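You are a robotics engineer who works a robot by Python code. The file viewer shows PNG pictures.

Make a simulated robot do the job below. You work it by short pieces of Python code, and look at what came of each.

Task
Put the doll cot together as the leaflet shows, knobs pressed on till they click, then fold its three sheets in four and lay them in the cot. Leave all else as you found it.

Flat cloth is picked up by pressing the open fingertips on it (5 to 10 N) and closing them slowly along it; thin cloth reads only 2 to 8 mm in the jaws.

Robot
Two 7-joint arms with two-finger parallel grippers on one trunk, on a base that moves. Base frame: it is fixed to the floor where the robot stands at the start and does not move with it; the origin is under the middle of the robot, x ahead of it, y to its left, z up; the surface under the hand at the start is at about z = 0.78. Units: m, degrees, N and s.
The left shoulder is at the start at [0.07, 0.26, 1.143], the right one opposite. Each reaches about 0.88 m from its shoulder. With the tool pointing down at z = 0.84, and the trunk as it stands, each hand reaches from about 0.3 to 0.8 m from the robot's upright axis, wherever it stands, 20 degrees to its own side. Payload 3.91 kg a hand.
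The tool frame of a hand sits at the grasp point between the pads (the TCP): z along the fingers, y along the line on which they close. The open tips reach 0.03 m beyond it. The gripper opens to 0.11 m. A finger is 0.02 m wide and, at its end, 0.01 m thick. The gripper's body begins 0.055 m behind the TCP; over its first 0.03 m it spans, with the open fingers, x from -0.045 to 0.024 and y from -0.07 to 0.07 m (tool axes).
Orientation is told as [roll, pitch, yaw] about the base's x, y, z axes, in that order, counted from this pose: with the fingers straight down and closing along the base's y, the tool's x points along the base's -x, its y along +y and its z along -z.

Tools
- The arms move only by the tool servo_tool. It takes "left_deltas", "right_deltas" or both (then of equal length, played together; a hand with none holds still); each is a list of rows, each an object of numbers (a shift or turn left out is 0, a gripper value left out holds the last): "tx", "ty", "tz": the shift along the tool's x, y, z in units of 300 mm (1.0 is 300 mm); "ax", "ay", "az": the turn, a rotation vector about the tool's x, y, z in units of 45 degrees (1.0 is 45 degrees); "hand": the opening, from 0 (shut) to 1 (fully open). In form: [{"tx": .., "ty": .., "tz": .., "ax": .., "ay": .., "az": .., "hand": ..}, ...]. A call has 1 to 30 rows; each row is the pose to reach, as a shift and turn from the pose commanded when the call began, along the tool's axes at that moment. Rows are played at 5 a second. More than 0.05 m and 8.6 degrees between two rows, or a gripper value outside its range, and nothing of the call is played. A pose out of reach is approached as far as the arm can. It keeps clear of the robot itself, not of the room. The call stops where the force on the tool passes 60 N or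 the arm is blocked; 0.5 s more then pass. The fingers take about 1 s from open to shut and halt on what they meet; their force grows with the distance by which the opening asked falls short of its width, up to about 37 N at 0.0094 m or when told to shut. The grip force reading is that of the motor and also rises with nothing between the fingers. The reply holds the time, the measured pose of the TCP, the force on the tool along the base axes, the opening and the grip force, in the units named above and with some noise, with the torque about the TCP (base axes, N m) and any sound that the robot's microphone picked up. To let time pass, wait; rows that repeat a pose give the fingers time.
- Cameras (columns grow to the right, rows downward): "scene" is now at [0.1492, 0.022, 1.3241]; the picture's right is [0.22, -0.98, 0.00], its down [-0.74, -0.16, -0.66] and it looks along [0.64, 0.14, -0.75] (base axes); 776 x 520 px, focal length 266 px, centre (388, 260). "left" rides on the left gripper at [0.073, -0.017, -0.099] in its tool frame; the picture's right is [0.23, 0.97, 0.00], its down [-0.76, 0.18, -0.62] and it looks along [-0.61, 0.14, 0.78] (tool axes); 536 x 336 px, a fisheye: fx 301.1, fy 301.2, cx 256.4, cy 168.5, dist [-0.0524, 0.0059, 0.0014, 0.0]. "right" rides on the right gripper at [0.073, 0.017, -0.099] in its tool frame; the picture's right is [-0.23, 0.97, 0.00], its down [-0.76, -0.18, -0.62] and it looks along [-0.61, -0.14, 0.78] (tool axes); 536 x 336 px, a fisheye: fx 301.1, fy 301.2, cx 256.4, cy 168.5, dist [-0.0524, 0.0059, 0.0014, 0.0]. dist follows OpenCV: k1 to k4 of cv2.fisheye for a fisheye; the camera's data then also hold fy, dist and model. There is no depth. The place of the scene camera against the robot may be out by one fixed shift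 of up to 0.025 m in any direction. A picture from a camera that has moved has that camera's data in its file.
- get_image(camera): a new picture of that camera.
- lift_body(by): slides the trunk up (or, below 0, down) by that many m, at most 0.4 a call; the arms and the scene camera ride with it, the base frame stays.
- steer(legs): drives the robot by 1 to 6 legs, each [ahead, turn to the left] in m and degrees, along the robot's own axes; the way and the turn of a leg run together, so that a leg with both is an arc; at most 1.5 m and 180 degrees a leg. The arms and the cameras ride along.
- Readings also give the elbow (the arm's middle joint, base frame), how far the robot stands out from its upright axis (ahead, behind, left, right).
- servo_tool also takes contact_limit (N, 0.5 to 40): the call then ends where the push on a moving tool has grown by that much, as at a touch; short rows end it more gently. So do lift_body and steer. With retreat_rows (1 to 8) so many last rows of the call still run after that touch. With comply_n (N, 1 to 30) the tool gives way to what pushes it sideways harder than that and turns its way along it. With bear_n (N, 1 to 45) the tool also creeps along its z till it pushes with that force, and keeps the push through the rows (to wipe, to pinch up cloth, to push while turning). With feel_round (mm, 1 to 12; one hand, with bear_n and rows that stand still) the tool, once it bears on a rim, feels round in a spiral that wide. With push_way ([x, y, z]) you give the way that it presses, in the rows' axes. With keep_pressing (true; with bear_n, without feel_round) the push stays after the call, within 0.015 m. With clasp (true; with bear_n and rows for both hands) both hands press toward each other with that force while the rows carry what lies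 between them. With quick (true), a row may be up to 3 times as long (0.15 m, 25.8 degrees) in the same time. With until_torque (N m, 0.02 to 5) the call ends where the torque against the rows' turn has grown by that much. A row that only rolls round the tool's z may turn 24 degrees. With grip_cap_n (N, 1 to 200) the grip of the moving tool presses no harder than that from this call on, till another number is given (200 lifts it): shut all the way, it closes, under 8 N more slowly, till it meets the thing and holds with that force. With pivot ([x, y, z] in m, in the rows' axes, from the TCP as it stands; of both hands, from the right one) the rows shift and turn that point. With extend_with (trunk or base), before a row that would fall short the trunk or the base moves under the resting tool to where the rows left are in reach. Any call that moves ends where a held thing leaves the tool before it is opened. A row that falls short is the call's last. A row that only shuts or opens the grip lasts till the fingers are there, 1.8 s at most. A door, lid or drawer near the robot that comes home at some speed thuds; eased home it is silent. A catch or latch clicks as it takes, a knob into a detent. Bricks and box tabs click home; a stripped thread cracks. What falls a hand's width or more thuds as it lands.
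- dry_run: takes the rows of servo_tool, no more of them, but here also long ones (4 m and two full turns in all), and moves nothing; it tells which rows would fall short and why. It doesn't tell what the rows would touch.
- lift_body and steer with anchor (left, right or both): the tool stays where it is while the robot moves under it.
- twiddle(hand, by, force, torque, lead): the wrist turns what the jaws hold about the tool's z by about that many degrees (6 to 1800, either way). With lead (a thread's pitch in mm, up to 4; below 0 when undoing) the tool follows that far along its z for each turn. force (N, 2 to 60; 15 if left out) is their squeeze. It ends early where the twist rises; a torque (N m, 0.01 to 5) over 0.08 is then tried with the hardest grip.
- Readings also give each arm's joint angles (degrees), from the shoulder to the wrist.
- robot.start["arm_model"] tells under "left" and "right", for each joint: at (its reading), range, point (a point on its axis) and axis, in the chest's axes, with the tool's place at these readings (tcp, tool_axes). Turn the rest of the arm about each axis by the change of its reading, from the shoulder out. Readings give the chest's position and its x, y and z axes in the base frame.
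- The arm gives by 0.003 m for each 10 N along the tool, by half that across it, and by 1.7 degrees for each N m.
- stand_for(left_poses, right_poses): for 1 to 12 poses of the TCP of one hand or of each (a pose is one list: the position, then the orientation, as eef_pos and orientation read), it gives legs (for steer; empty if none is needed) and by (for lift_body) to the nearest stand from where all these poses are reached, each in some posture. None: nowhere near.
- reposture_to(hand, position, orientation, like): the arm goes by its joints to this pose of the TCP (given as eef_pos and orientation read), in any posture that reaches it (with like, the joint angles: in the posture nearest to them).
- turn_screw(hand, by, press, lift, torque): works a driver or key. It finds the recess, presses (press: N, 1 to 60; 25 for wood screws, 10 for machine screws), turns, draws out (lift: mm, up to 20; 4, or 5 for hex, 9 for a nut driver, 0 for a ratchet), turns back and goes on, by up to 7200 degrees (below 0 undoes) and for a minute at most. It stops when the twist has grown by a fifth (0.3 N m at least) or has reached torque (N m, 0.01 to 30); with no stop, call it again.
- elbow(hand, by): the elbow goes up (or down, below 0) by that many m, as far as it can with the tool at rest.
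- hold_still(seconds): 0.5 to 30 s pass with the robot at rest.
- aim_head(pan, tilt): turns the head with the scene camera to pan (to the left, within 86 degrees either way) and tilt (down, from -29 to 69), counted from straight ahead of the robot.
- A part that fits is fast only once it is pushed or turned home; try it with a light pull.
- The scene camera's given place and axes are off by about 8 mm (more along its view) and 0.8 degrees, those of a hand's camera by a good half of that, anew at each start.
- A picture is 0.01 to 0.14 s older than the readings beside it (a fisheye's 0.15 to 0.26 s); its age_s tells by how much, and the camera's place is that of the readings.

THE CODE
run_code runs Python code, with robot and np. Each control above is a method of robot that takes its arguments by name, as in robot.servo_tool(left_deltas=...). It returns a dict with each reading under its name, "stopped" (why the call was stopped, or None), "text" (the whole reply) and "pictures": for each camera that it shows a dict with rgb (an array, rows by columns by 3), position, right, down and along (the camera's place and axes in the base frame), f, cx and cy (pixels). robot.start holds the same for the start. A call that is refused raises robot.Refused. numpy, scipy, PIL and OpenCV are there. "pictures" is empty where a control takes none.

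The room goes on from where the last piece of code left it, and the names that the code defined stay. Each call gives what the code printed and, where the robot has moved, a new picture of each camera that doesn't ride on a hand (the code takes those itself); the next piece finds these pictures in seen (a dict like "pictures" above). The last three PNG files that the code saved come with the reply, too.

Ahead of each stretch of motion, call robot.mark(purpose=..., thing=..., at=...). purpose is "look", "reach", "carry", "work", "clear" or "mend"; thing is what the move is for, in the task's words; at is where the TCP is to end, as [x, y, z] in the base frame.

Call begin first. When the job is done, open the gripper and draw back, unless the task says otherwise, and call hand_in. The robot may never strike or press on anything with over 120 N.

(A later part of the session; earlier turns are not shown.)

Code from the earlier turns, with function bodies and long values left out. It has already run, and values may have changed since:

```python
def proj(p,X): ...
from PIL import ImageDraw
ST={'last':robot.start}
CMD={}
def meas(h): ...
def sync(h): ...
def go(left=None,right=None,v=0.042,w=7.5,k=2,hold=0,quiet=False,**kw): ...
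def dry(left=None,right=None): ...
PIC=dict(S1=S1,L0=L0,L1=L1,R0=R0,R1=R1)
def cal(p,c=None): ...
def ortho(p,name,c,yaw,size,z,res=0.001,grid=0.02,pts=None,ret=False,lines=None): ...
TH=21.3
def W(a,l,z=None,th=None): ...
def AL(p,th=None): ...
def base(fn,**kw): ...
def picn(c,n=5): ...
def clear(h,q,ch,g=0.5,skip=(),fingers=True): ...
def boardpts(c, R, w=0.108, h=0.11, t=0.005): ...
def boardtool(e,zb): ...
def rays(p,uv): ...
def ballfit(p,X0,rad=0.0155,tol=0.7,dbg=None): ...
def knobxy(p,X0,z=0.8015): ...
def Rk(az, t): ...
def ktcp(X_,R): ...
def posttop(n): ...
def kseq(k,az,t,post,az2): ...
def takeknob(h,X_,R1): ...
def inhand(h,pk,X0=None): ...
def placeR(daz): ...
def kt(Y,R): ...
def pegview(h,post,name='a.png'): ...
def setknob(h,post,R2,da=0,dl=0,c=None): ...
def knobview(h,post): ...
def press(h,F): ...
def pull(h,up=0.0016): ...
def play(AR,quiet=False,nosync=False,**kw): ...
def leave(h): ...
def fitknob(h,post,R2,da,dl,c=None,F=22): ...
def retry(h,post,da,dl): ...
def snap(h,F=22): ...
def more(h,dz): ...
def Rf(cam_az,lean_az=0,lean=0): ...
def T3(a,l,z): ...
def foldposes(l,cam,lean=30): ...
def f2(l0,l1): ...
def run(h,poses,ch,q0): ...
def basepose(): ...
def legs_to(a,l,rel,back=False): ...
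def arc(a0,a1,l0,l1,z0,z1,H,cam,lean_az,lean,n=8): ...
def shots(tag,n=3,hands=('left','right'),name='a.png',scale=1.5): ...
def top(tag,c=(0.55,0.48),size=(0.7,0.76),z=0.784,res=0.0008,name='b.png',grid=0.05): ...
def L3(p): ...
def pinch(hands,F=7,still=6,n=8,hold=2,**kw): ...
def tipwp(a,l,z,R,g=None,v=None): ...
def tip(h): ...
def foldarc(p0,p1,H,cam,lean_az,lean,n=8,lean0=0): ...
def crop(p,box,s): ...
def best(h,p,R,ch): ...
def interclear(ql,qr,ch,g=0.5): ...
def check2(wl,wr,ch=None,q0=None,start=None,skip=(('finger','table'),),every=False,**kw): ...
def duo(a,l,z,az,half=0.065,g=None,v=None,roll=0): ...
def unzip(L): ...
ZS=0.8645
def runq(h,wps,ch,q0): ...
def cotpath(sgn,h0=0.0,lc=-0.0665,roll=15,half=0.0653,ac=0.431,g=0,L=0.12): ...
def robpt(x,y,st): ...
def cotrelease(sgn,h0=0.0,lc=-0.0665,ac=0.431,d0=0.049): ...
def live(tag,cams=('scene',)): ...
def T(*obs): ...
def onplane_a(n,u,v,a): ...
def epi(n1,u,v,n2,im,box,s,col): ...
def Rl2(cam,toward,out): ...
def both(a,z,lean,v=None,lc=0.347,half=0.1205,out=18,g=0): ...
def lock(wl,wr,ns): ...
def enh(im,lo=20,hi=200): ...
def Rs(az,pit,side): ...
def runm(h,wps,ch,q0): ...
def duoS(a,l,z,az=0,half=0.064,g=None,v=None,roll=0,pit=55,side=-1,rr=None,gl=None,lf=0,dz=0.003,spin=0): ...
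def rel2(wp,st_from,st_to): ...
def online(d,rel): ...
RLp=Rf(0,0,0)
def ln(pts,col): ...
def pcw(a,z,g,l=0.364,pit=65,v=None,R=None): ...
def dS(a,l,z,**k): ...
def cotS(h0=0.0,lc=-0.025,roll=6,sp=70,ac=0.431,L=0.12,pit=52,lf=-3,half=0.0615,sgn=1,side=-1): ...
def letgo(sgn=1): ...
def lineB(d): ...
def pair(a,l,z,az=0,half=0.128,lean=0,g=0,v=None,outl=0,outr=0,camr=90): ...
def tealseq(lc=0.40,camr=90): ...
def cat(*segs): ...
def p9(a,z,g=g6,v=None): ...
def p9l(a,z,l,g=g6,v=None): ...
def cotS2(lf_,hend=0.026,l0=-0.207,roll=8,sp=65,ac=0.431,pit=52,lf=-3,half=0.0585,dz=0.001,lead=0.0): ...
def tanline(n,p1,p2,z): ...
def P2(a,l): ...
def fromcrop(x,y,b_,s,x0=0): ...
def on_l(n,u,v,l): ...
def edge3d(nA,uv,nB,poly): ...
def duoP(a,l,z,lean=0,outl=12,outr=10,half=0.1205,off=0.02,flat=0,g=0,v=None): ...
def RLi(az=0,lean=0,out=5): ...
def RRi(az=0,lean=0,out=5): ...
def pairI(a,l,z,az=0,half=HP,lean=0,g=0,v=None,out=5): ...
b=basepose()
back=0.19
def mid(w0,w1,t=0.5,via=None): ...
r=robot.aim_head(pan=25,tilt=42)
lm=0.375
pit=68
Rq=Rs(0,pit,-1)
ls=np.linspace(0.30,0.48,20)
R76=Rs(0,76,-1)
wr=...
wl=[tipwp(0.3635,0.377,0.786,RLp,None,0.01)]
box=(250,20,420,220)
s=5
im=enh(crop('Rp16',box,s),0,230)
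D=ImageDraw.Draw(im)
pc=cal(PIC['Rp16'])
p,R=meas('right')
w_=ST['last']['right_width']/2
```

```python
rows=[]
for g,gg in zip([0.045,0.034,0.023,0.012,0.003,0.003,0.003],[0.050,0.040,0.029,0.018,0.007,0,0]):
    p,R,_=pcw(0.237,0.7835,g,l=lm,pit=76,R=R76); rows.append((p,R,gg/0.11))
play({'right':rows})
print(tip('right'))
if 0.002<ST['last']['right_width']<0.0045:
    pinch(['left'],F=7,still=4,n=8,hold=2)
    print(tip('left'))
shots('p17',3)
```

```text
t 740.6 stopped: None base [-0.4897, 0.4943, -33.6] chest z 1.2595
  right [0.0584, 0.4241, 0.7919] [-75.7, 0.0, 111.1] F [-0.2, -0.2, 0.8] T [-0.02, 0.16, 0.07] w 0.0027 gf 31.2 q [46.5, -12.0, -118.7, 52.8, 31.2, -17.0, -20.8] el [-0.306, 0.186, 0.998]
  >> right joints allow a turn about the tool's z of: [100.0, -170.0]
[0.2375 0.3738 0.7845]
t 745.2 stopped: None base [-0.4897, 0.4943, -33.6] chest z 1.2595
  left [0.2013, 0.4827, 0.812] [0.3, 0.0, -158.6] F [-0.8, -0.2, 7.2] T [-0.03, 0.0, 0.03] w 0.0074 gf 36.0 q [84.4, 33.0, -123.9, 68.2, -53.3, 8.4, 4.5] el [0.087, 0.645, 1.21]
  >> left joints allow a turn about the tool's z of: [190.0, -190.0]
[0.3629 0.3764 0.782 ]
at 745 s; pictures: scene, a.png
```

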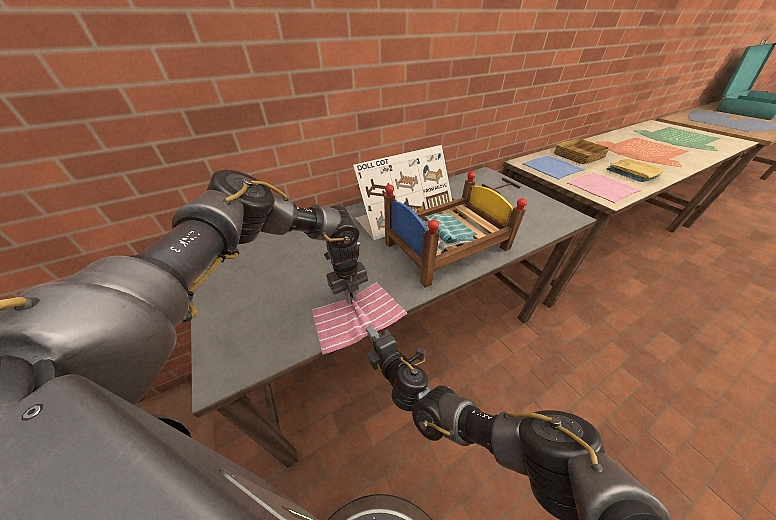

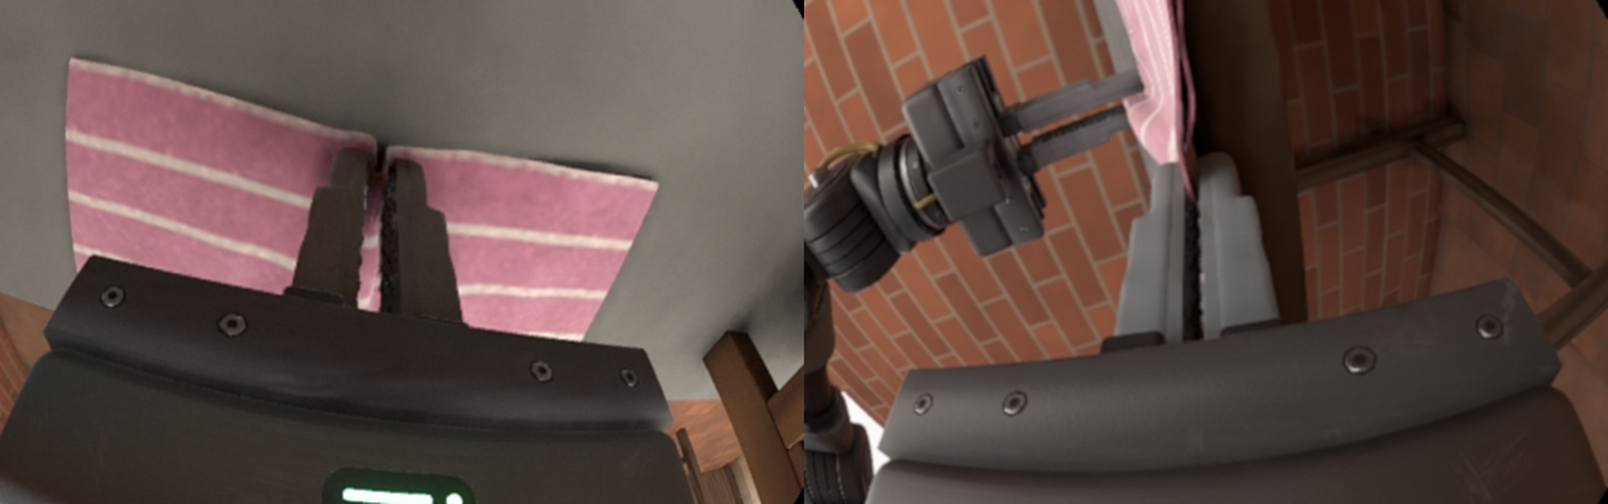

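```python
for h in('left','right'): sync(h); CMD[h][2]=0.
hf=0.0615
seq=[dS(0.301,0.375,0.80,v=0.01,dz=0.010,half=hf,az=1,pit=74),dS(0.315,0.375,0.88,v=0.02,half=hf,pit=68,dz=0.011),dS(0.305,0.37,0.975,v=0.022,lf=-3,pit=60,half=hf,dz=0.011)]
L,R=unzip(seq); check2(L,R)
robot.mark(purpose='work',thing='pink sheet',at=L3(L[-1][0]))
go(left=L,right=R)
print(tip('left'),tip('right'))
shots('p18',3)
PIC['Sp18']=picn('scene',6); enh(crop('Sp18',(280,190,440,350),6),20,240).save('b.png')
```

```text
14 rows; inter (0.07, 'block', 'finger') ik {'left': 0.0, 'right': 0.0} clear {'left': (0.084, 'house', 'table'), 'right': (0.084, 'house', 'table')}
  end [ 103.   38. -114.   82.  -76.   10.    8.] [ 59.  -6. -78.  89. -27. -48. -14.]
t 748.5 stopped: None base [-0.4897, 0.4943, -33.6] chest z 1.2589
  left [0.2067, 0.4771, 1.0034] [-0.2, 2.9, -158.5] F [-0.2, 0.2, -0.3] T [-0.04, -0.02, 0.03] w 0.0074 gf 34.9 q [106.5, 36.8, -121.2, 82.7, -71.3, 12.8, 9.8] el [0.084, 0.672, 1.334]
  right [0.0685, 0.4235, 1.0007] [-60.5, -0.1, 111.5] F [0.0, -0.3, 0.2] T [0.02, 0.05, 0.08] w 0.0027 gf 31.3 q [70.0, -5.9, -91.5, 89.5, -22.7, -44.4, 0.5] el [-0.245, 0.103, 1.131]
  >> left joints allow a turn about the tool's z of: [190.0, -160.0] | right joints allow a turn about the tool's z of: [110.0, -220.0]
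[0.3674 0.3695 0.9734] [0.2438 0.3698 0.9859]
at 751 s; pictures: scene, a.png, b.png
```

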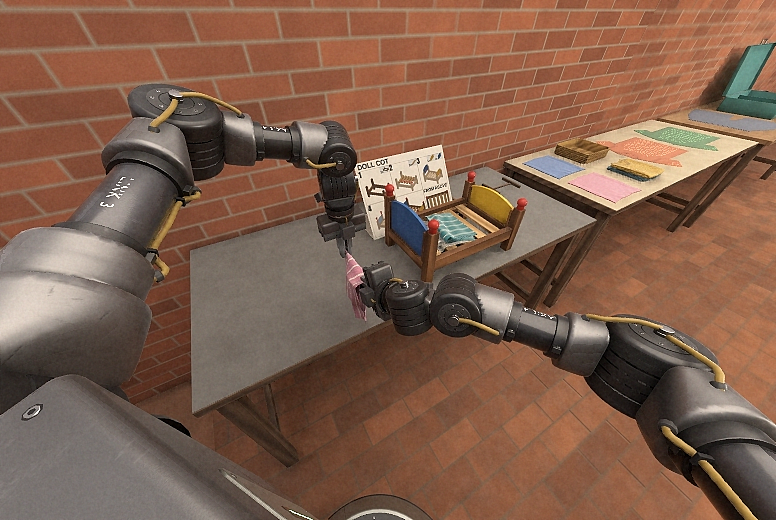

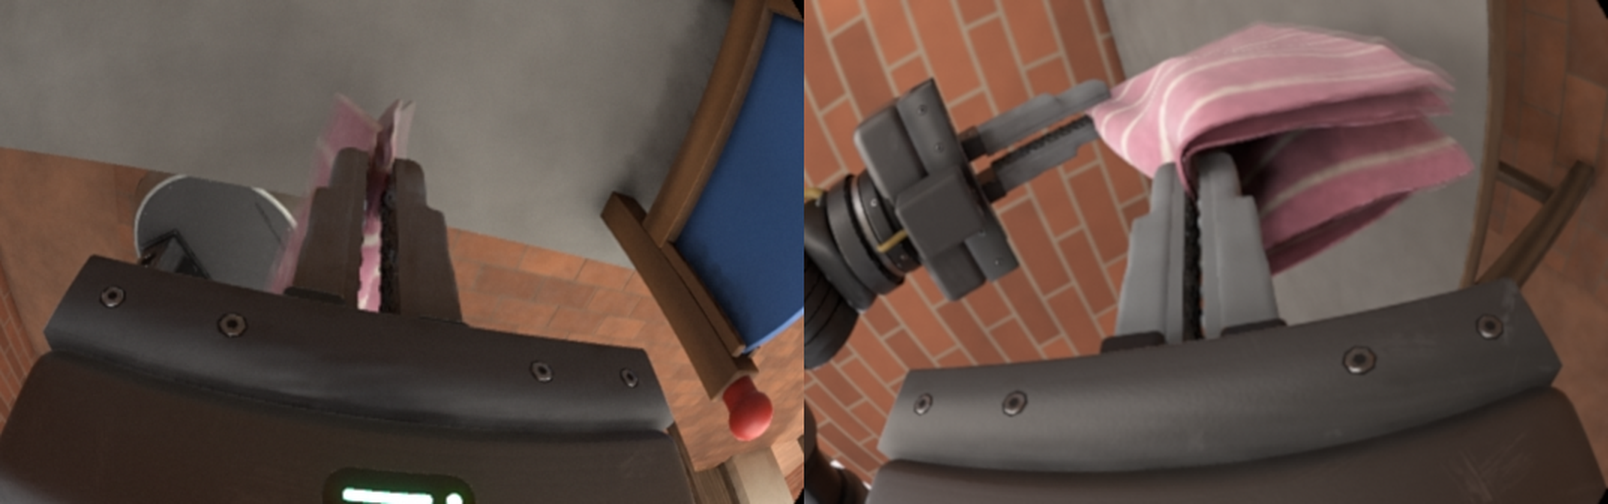

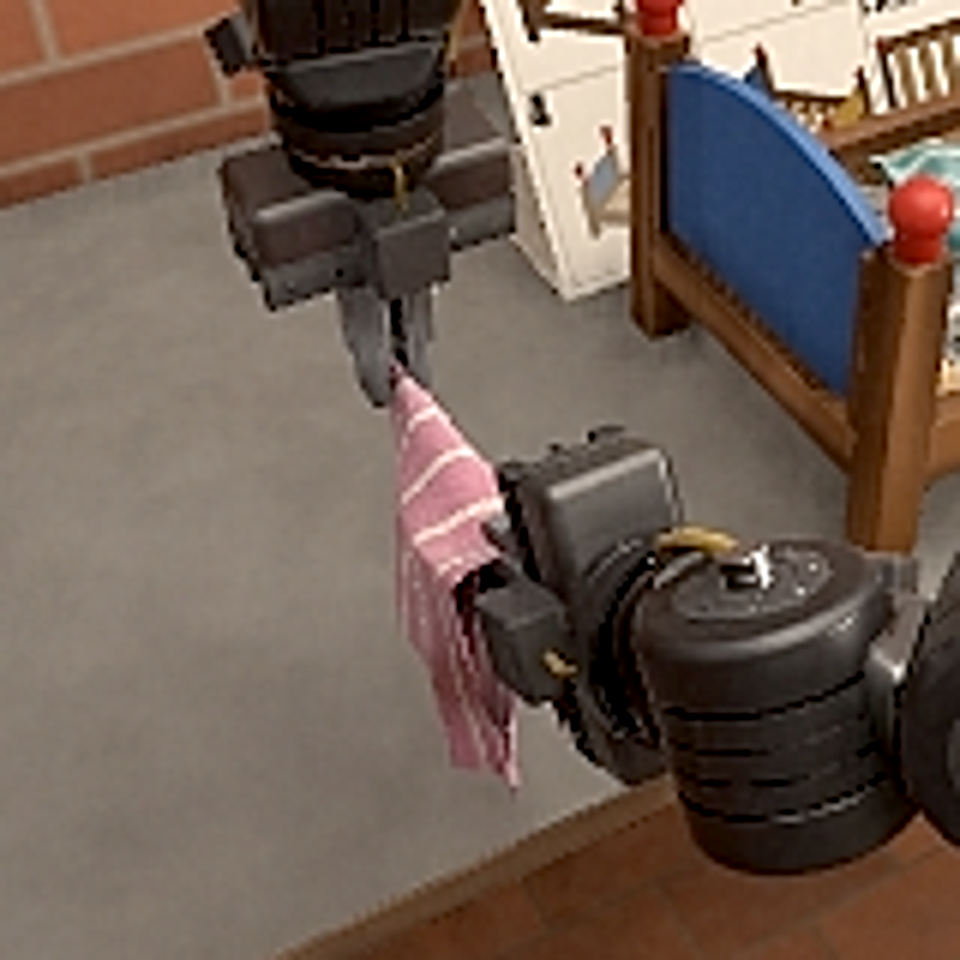

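```python
seq=[dS(0.20,0.27,1.205,v=0.032,lf=-8,pit=55,half=hf,dz=0.011)]
L,R=unzip(seq); q_,e_=check2(L,R)
robot.mark(purpose='carry',thing='pink sheet',at=L3(dS(0.431,-0.058,ZS+0.03)[0][0]))
go(left=L,right=R,quiet=True)
print(tip('left'),tip('right'),ST['last']['left_width'],ST['last']['right_width'])
if tip('left')[2]>1.19 and ST['last']['left_width']>0.0015:
    base('steer',legs=[[0.46,0]])
    print(basepose(),tip('left'),tip('right'))
    top('p19',c=(0.43,-0.06),size=(0.4,0.56),z=ZS+0.008,res=0.0006)
    shots('p19',3)
    enh(crop('Sp19',(355,170,465,285),8),10,230).save('c.png')
```

```text
11 rows; inter (0.059, 'block', 'finger') ik {'left': 0.0, 'right': 0.0} clear {'left': (0.171, 'house', 'NL'), 'right': (0.208, 'cam', 'NL')}
  end [ 131.   11. -128.   72.  -80.   39.   15.] [ 99.  10. -71. 107. -65. -23.  38.]
[0.2622 0.2677 1.2027] [0.1383 0.27   1.2154] 0.0074 0.0027
t 757.4 stopped: None base [-0.1074, 0.242, -33.4] chest z 1.2585
  left [0.5276, 0.0875, 1.2318] [-0.2, 7.7, -158.8] F [-0.2, -0.4, -0.6] T [0.02, -0.02, 0.03] w 0.0074 gf 34.4 q [132.4, 9.6, -133.4, 73.0, -74.7, 42.2, 17.4] el [0.362, 0.29, 1.497]
  right [0.3922, 0.0373, 1.2323] [-55.2, -0.1, 111.3] F [0.1, -0.1, 0.4] T [0.01, 0.07, 0.07] w 0.0027 gf 31.0 q [94.9, 8.5, -65.8, 106.9, -70.4, -25.1, 36.8] el [0.106, -0.247, 1.304]
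[ -0.0122   0.2645 -54.7   ] [ 0.5274 -0.11    1.2021] [ 0.4036 -0.1077  1.2152]
at 760 s; pictures: scene, b.png, a.png, c.png
```

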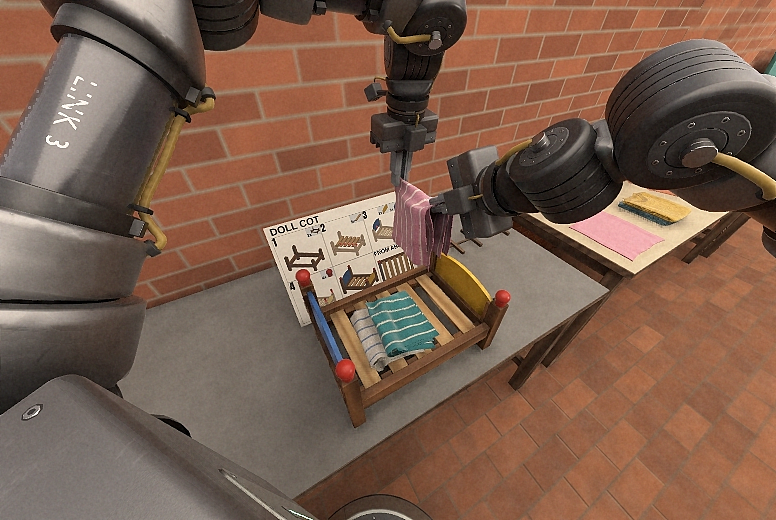

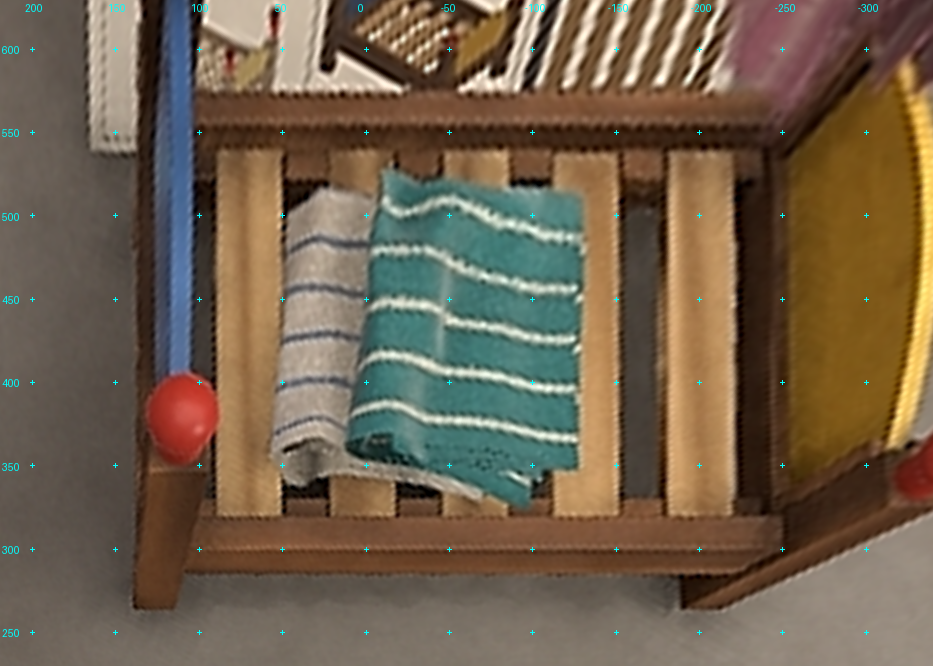

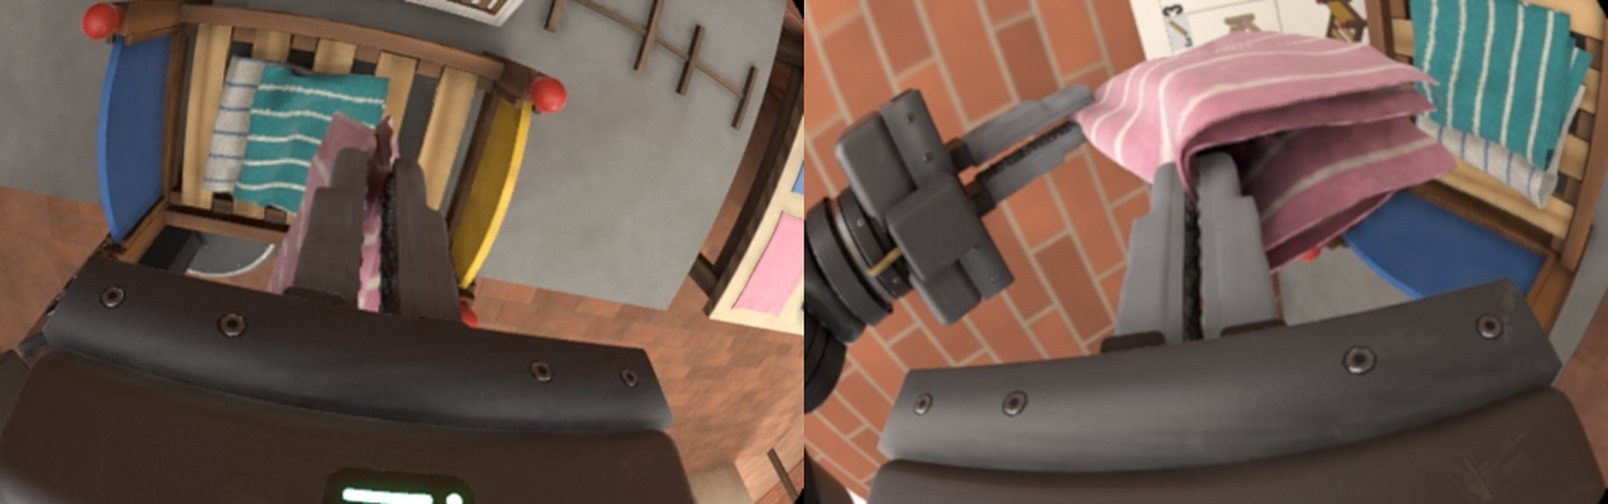

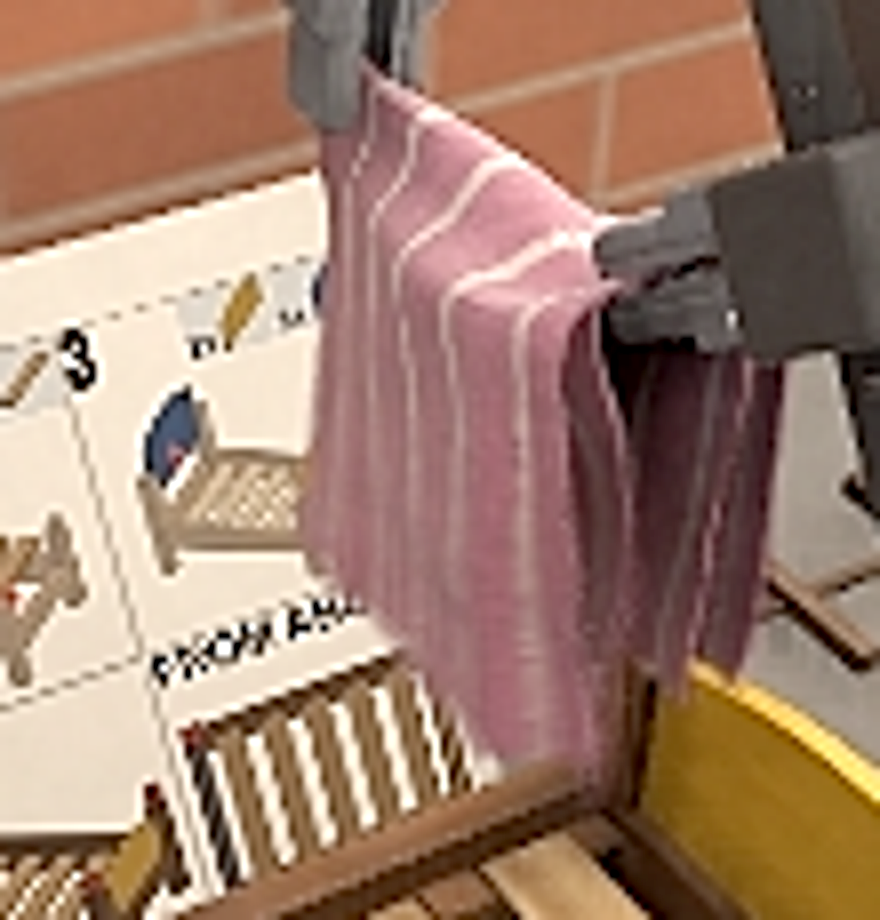

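```python
T(('Sp19',393,240.8),('Lp19',223.3,74.7))
T(('Sp19',429.5,270.8),('Rp19',434,110))
T(('Sp19',446.4,254.5),('Rp19',422.7,56.7))
print(tip('left'),tip('right'))
```

```text
[ 0.5148 -0.0895  1.0666] [1.5, 1.5]
[ 0.3628 -0.0801  1.1044] [1.7, 1.7]
[ 0.3668 -0.1215  1.1217] [0.2, 0.2]
[ 0.5274 -0.11    1.2021] [ 0.4036 -0.1077  1.2152]
at 760 s; pictures: none, as the robot has not moved
```

```python
def cotS3(pts,roll=8,sp=65,ac=0.428,pit=52,lf=-3,half=0.0612,dz=-0.018,dze=0.004,lead=-0.008):
    out=[]
    for l_,h,r,v in pts:
        wl,wr=duoS(ac,l_,ZS+h,0,half=half,g=0,v=v,roll=roll*r,rr=0,spin=-sp*r,pit=pit,side=-1,lf=lf,dz=dz+(dze-dz)*r)
        wr=(wr[0]+T3(0,lead*r,0),)+wr[1:]
        out.append((wl,wr))
    return out
pts=[(-0.208,0.175,0,0.033),(-0.211,0.150,0,0.02),(-0.202,0.128,0.05,0.014),(-0.16,0.104,0.25,0.016),(-0.11,0.074,0.55,0.016),(-0.076,0.044,0.85,0.014),(-0.058,0.028,1,0.011)]
Lc,Rc=unzip(cotS3(pts)); check2(Lc,Rc,skip=(('finger','cot'),))
go(left=Lc[:1],right=Rc[:1],quiet=True,k=3)
print(tip('left'),tip('right'),ST['last']['left_wrist_force'],ST['last']['right_wrist_force'],ST['last']['left_width'])
shots('p20',3)
PIC['Sp20']=picn('scene',8); enh(crop('Sp20',(380,205,510,335),7),10,220).save('b.png')
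```

```text
24 rows; inter (0.059, 'block', 'finger') ik {'left': 0.0, 'right': 0.0} clear {'left': (0.048, 'finger', 'yellow'), 'right': (0.026, 'house', 'NR')}
  end [  95.   31. -113.  101.  -64.   -7.   34.] [ 64.  14. -96. 108. -23. -47. -67.]
[ 0.4886 -0.2074  1.0415] [ 0.3667 -0.2073  1.0214] [-1.1, -0.5, -0.6] [0.5, 0.0, 0.8] 0.0074
at 763 s; pictures: scene, a.png, b.png
```

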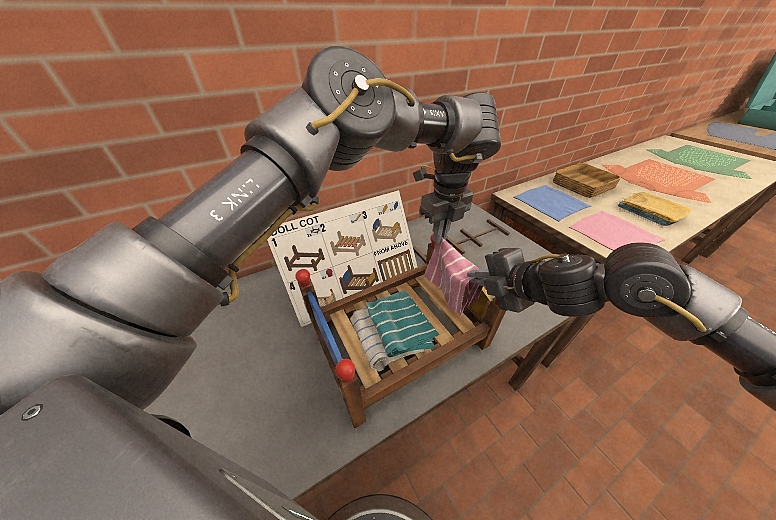

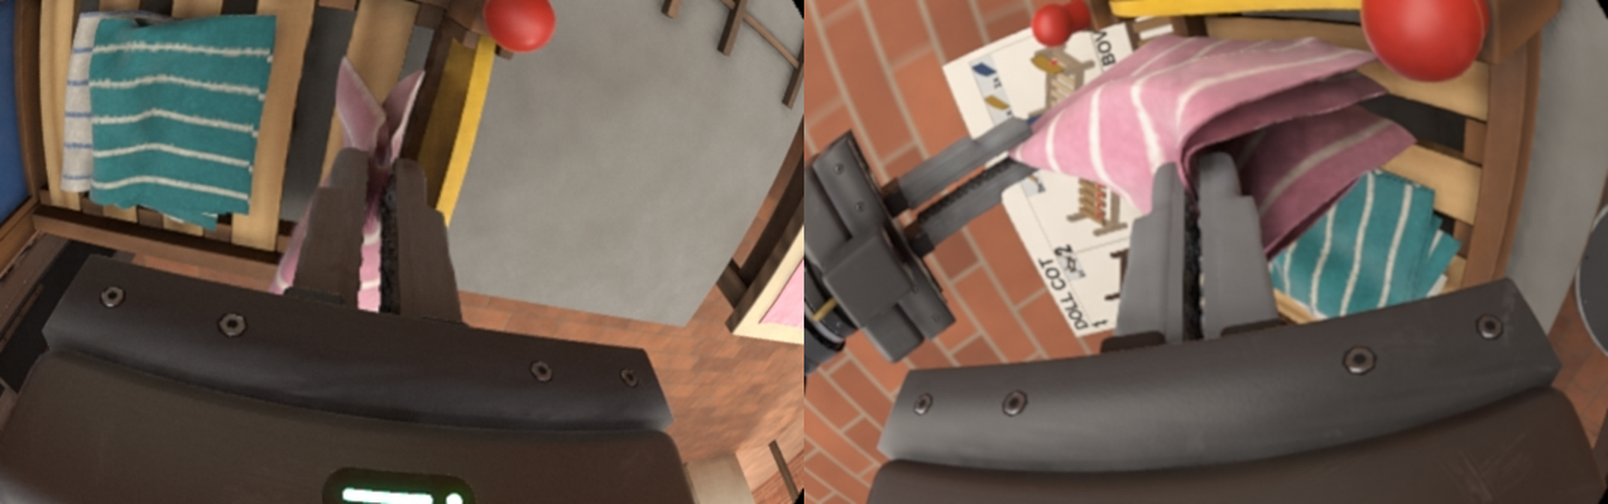

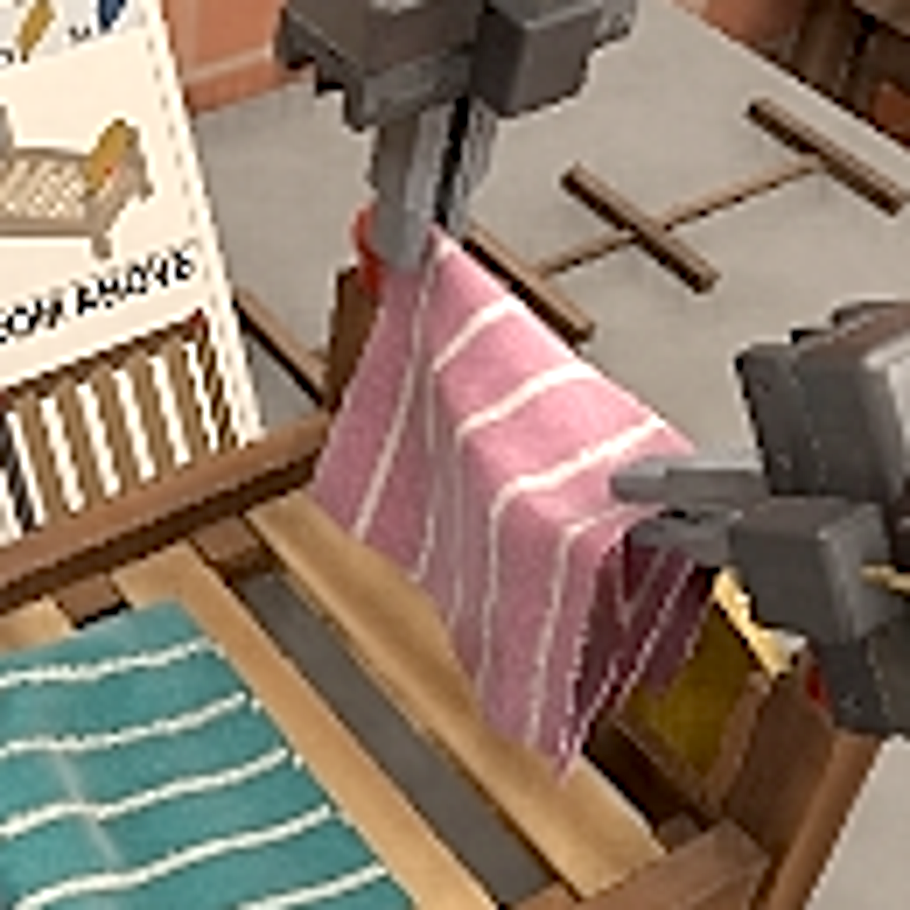

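```python
pts=[(-0.222,0.155,0,0.014),(-0.223,0.138,0,0.012),(-0.212,0.124,0.05,0.012),(-0.165,0.101,0.25,0.016),(-0.112,0.072,0.55,0.016),(-0.076,0.043,0.85,0.014),(-0.057,0.028,1,0.011)]
Lc,Rc=unzip(cotS3(pts,pit=47)); q_,e_=check2(Lc,Rc,skip=(('finger','cot'),))
```

```text
20 rows; inter (0.081, 'block', 'finger') ik {'left': 0.0, 'right': 0.0} clear {'left': (0.037, 'finger', 'yellow'), 'right': (0.017, 'finger', 'NR')}
  end [  94.   31. -113.  101.  -64.   -7.   34.] [ 66.  11. -93. 106. -37. -46. -57.]
at 763 s; pictures: none, as the robot has not moved
```

```python
import inspect
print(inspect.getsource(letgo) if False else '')
print(len(Lc),len(Rc))
r=go(left=Lc,right=Rc)
print(r['stopped'] if isinstance(r,dict) else r)
for h in ('left','right'):
    try: print(h, AL(tip(h)))
    except Exception as e: print(e)
shots('pk_laid')
top('pk_top',c=(0.43,-0.06),size=(0.4,0.56),z=ZS+0.012,res=0.0006)
```

```text
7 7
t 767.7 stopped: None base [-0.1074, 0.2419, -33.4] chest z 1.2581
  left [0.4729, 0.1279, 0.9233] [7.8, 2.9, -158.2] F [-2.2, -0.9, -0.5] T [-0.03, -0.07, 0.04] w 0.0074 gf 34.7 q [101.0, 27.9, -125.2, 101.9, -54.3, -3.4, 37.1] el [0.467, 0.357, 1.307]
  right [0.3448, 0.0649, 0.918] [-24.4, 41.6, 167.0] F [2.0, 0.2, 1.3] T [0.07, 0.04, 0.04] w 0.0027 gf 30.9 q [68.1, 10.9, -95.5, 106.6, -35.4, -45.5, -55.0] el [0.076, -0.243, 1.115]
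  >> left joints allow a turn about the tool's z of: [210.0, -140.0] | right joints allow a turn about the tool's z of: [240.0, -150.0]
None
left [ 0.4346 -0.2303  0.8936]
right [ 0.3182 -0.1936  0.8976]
at 768 s; pictures: scene, a.png, b.png
```

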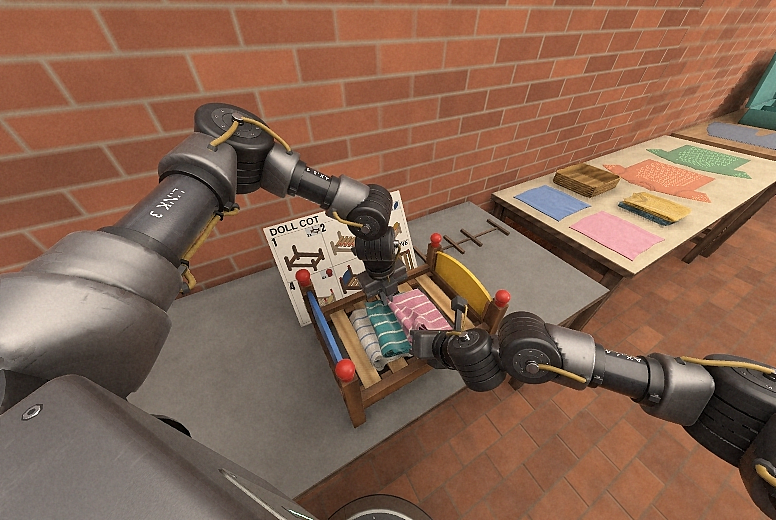

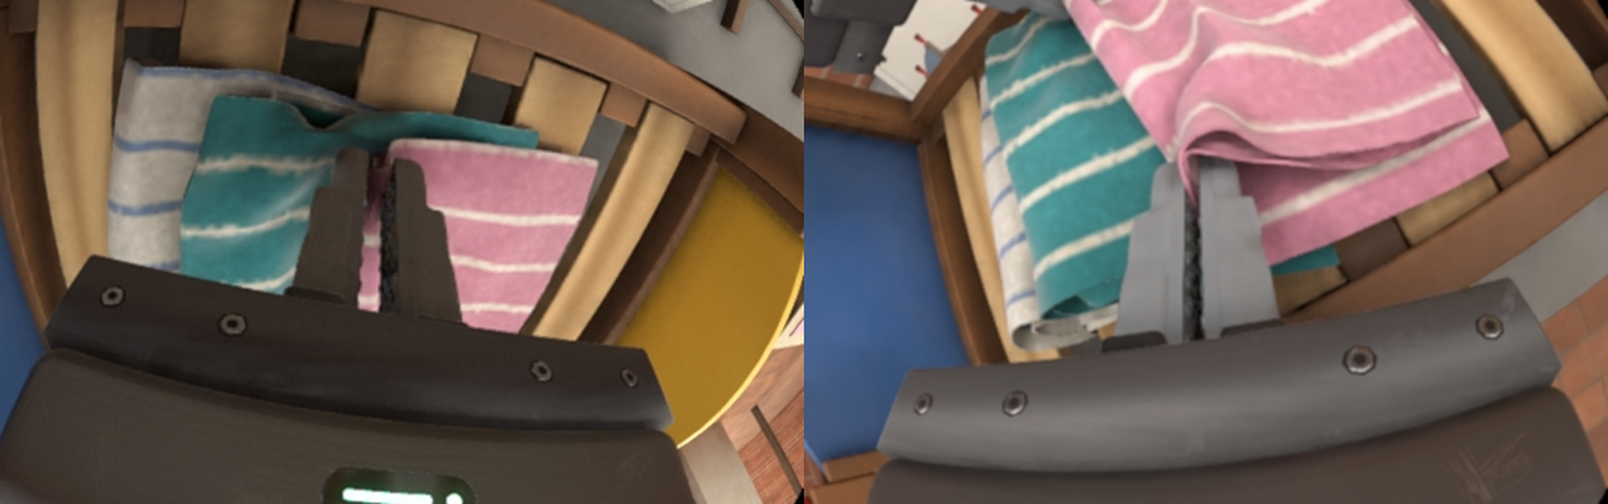

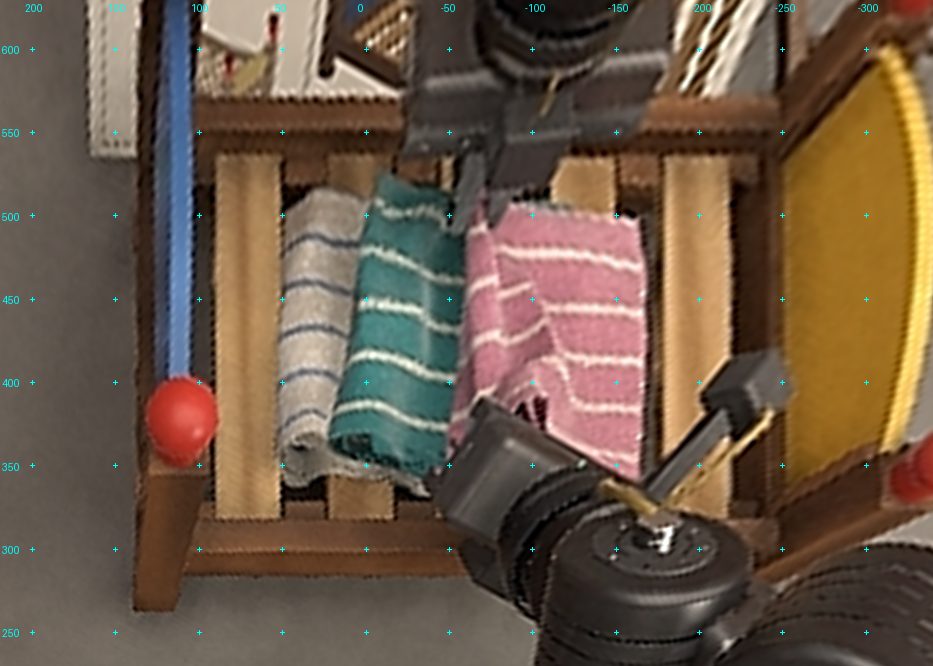

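```python
print(tip('left'),tip('right'))
wl,wr=letgo()
import dis
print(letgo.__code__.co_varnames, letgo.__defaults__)
for w in wl: print('L',[np.round(x,4) if not isinstance(x,np.ndarray) or x.ndim==1 else 'R' for x in (w if isinstance(w,(list,tuple)) else w.values())])
for w in wr: print('R',[np.round(x,4) if not isinstance(x,np.ndarray) or x.ndim==1 else 'R' for x in (w if isinstance(w,(list,tuple)) else w.values())])
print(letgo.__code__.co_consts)
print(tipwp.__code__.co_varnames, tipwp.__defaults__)
```

```text
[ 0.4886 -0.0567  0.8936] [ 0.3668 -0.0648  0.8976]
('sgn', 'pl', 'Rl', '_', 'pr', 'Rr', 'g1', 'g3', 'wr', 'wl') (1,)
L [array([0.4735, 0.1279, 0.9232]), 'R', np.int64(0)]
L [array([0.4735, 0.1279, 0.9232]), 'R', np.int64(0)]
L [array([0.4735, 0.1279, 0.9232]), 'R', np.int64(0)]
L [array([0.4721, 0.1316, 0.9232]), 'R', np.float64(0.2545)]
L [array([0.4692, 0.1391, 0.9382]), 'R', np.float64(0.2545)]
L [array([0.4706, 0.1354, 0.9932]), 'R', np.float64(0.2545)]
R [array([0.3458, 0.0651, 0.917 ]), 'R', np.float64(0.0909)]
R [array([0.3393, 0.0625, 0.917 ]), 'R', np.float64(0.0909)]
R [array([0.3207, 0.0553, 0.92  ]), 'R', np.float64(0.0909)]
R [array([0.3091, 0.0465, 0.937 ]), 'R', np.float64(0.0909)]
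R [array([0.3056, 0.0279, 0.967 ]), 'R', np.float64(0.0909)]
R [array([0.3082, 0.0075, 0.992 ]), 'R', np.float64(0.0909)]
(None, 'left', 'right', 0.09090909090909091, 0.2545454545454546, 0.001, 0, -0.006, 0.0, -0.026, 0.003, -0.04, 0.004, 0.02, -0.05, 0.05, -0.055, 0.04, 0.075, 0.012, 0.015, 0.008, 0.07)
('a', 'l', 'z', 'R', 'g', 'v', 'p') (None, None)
at 768 s; pictures: none, as the robot has not moved
```

```python
pl=tip('left'); Rl=wl[0][1]; pr=tip('right'); Rr=wr[0][1]
g3=0.022/0.11
wl2=wl[:3]+[tipwp(pl[0],pl[1]+0.003,pl[2],Rl,g3),tipwp(pl[0],pl[1]+0.007,pl[2]+0.017,Rl,g3),tipwp(pl[0],pl[1]+0.006,pl[2]+0.07,Rl,g3),tipwp(pl[0]-0.04,pl[1]+0.02,pl[2]+0.20,Rl,0.6)]
wr2=list(wr)+[tipwp(pr[0]-0.12,pr[1]+0.01,pr[2]+0.17,Rr,0.6)]
print([np.round(w[0],4) for w in wl2]); print([np.round(w[0],4) for w in wr2])
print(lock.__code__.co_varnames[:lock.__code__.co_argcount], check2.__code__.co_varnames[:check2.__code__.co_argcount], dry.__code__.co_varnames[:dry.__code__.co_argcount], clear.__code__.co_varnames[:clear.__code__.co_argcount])
LK=lock(wl2,wr2,[2,2,3,3,2,3,4])
print(type(LK), len(LK))
try:
    print(dry(LK))
except Exception as e: print('dry err',e)
```

```text
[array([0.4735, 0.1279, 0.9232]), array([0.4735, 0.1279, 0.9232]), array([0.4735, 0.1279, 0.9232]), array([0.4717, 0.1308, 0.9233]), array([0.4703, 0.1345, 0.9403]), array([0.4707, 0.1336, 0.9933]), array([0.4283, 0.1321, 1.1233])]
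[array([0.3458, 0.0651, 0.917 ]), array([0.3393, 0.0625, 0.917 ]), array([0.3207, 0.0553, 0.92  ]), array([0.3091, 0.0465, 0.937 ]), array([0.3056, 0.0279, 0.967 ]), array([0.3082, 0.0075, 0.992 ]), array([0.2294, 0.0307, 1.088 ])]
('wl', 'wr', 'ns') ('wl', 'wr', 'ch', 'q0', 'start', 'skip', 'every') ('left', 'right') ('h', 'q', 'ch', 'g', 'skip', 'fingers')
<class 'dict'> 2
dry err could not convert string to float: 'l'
at 768 s; pictures: none, as the robot has not moved
```

```python
print(LK.keys())
try:
    print(check2(wl2,wr2))
except Exception as e: print('check err',e)
try:
    d=dry(left=wl2,right=None); print(d)
    d=dry(left=None,right=wr2); print(d)
except Exception as e: print('dry err',e)
```

```text
dict_keys(['left', 'right'])
9 rows; inter (0.092, 'block', 'finger') ik {'left': 0.0, 'right': 0.0} clear {'left': (0.012, 'finger', 'cot'), 'right': (0.011, 'finger', 'cot')}
  end [ 122.   31. -111.  115.  -71.   15.   48.] [101.  14. -94. 143. -65. -39.   3.]
({'left': array([ 121.5924,   30.7276, -111.1419,  114.8595,  -71.4678,   14.6735,
         48.3056]), 'right': array([100.6333,  14.3092, -93.9113, 142.5052, -65.32  , -39.4285,
         3.3349])}, {'left': (array([0.4283, 0.1321, 1.1233]), array([[ 0.9278,  0.3597,  0.0992],
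       [ 0.3695, -0.9226, -0.1105],
       [ 0.0518,  0.1392, -0.9889]]), 0.6), 'right': (array([0.2294, 0.0307, 1.088 ]), array([[ 0.7294,  0.0607,  0.6814],
       [-0.1692, -0.9491,  0.2657],
       [ 0.6628, -0.3091, -0.682 ]]), 0.6)})
8 rows: every row is in reach
None
9 rows: every row is in reach
None
at 768 s; pictures: scene
```

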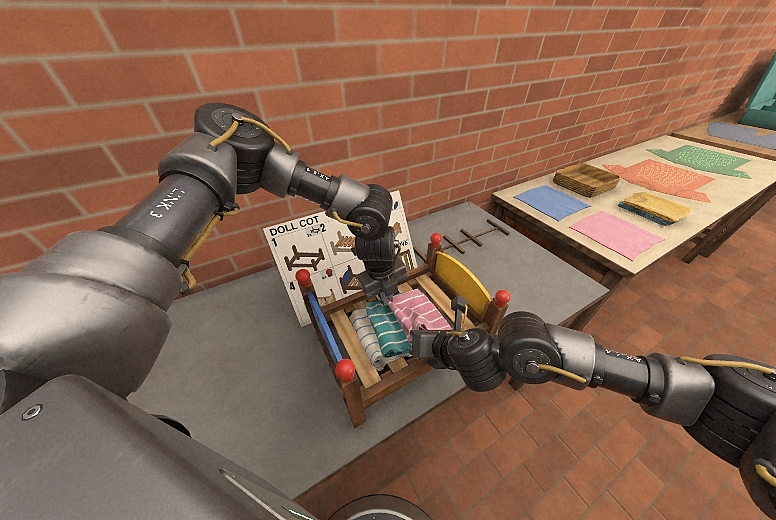

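```python
robot.mark(purpose='clear',thing='pink sheet',at=[float(x) for x in wl2[-1][0]])
r=play(LK)
print(tip('left'),tip('right'))
shots('pk_rel')
top('pk_top2',c=(0.43,-0.06),size=(0.4,0.56),z=ZS+0.012,res=0.0006)
```

```text
t 772.8 stopped: None base [-0.1074, 0.242, -33.4] chest z 1.2582
  left [0.4269, 0.1322, 1.1238] [8.2, 3.1, -158.2] F [-0.6, 0.1, -0.7] T [-0.02, -0.1, 0.04] w 0.0655 gf 0.0 q [124.7, 29.7, -115.9, 115.7, -67.1, 15.4, 49.6] el [0.427, 0.393, 1.442]
  right [0.228, 0.0314, 1.0893] [-24.5, 41.3, 166.9] F [-0.2, -0.1, 0.6] T [0.0, 0.07, 0.06] w 0.0659 gf 0.1 q [100.6, 14.2, -93.3, 142.9, -66.2, -39.1, 4.2] el [0.08, -0.272, 1.325]
  >> left joints allow a turn about the tool's z of: [220.0, -120.0] | right joints allow a turn about the tool's z of: [170.0, -180.0]
[ 0.4474 -0.0362  1.0942] [ 0.2457 -0.0535  1.0688]
at 773 s; pictures: scene, a.png, b.png
```

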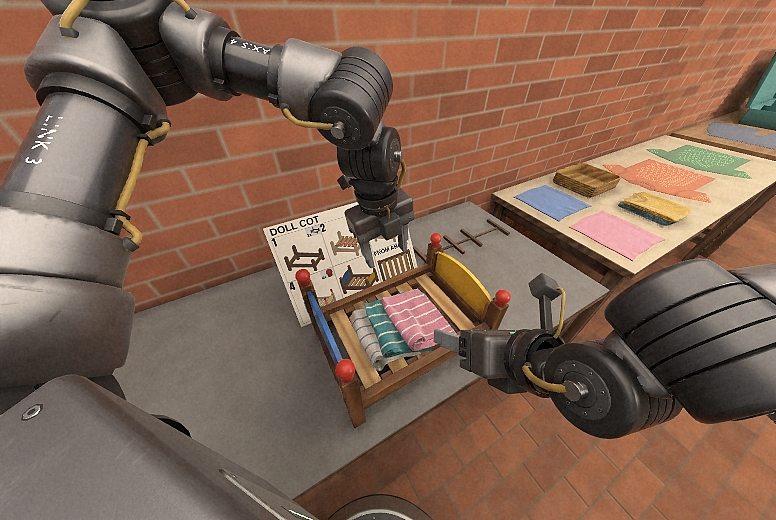

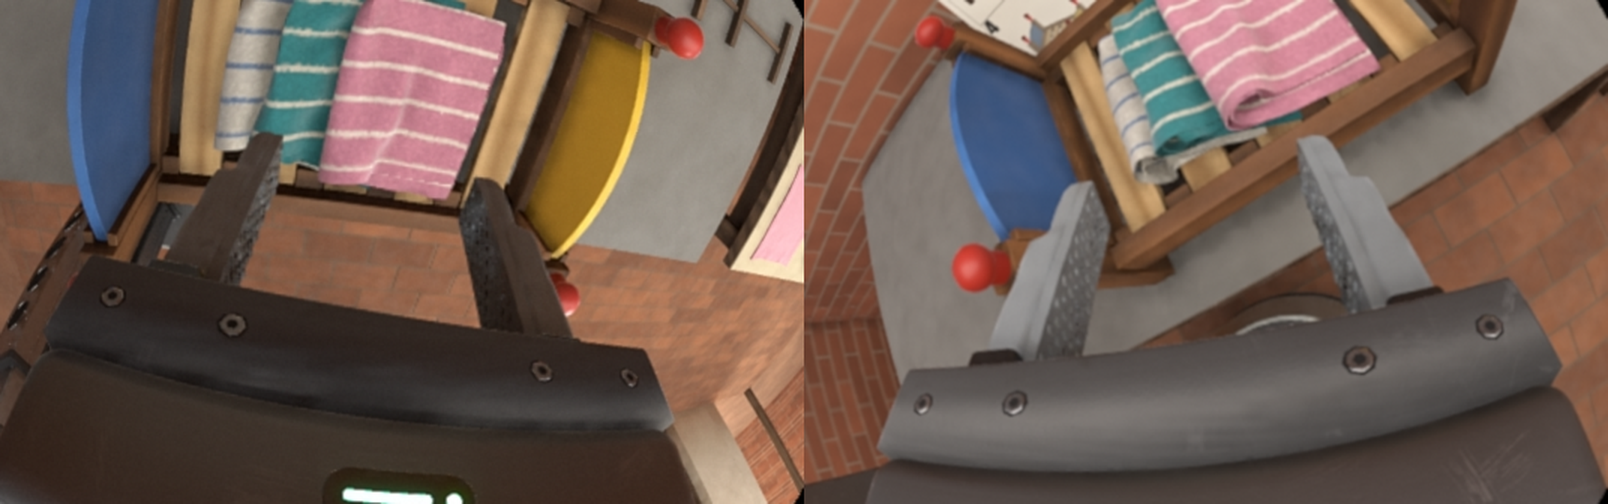

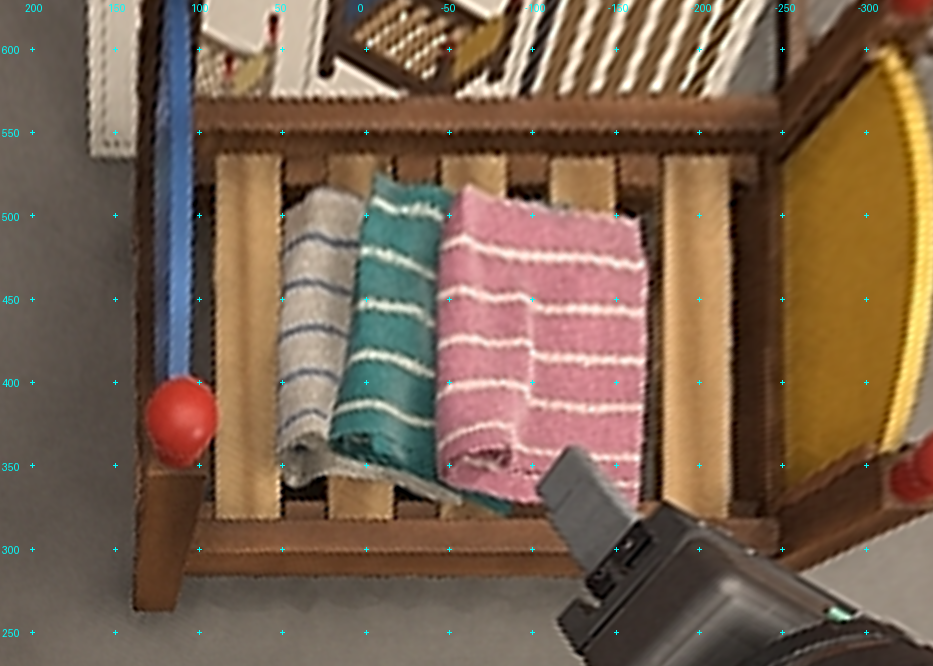

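```python
from PIL import Image
def avg(cam,n=5):
    ims=[robot.get_image(camera=cam)['pictures'][cam]['rgb'].astype(float) for _ in range(n)]
    return np.mean(ims,0).clip(0,255).astype(np.uint8)
S=avg('scene'); Lh=avg('left'); Rh=avg('right')
Image.fromarray(S[180:440,250:540]).resize((1160,1040),Image.LANCZOS).save('f1.png')
Image.fromarray(Lh[0:220,20:500]).resize((1440,660),Image.LANCZOS).save('f2.png')
Image.fromarray(Rh[0:220,60:480]).resize((1260,660),Image.LANCZOS).save('f3.png')
```

```text
at 773 s; pictures: f1.png, f2.png, f3.png
```

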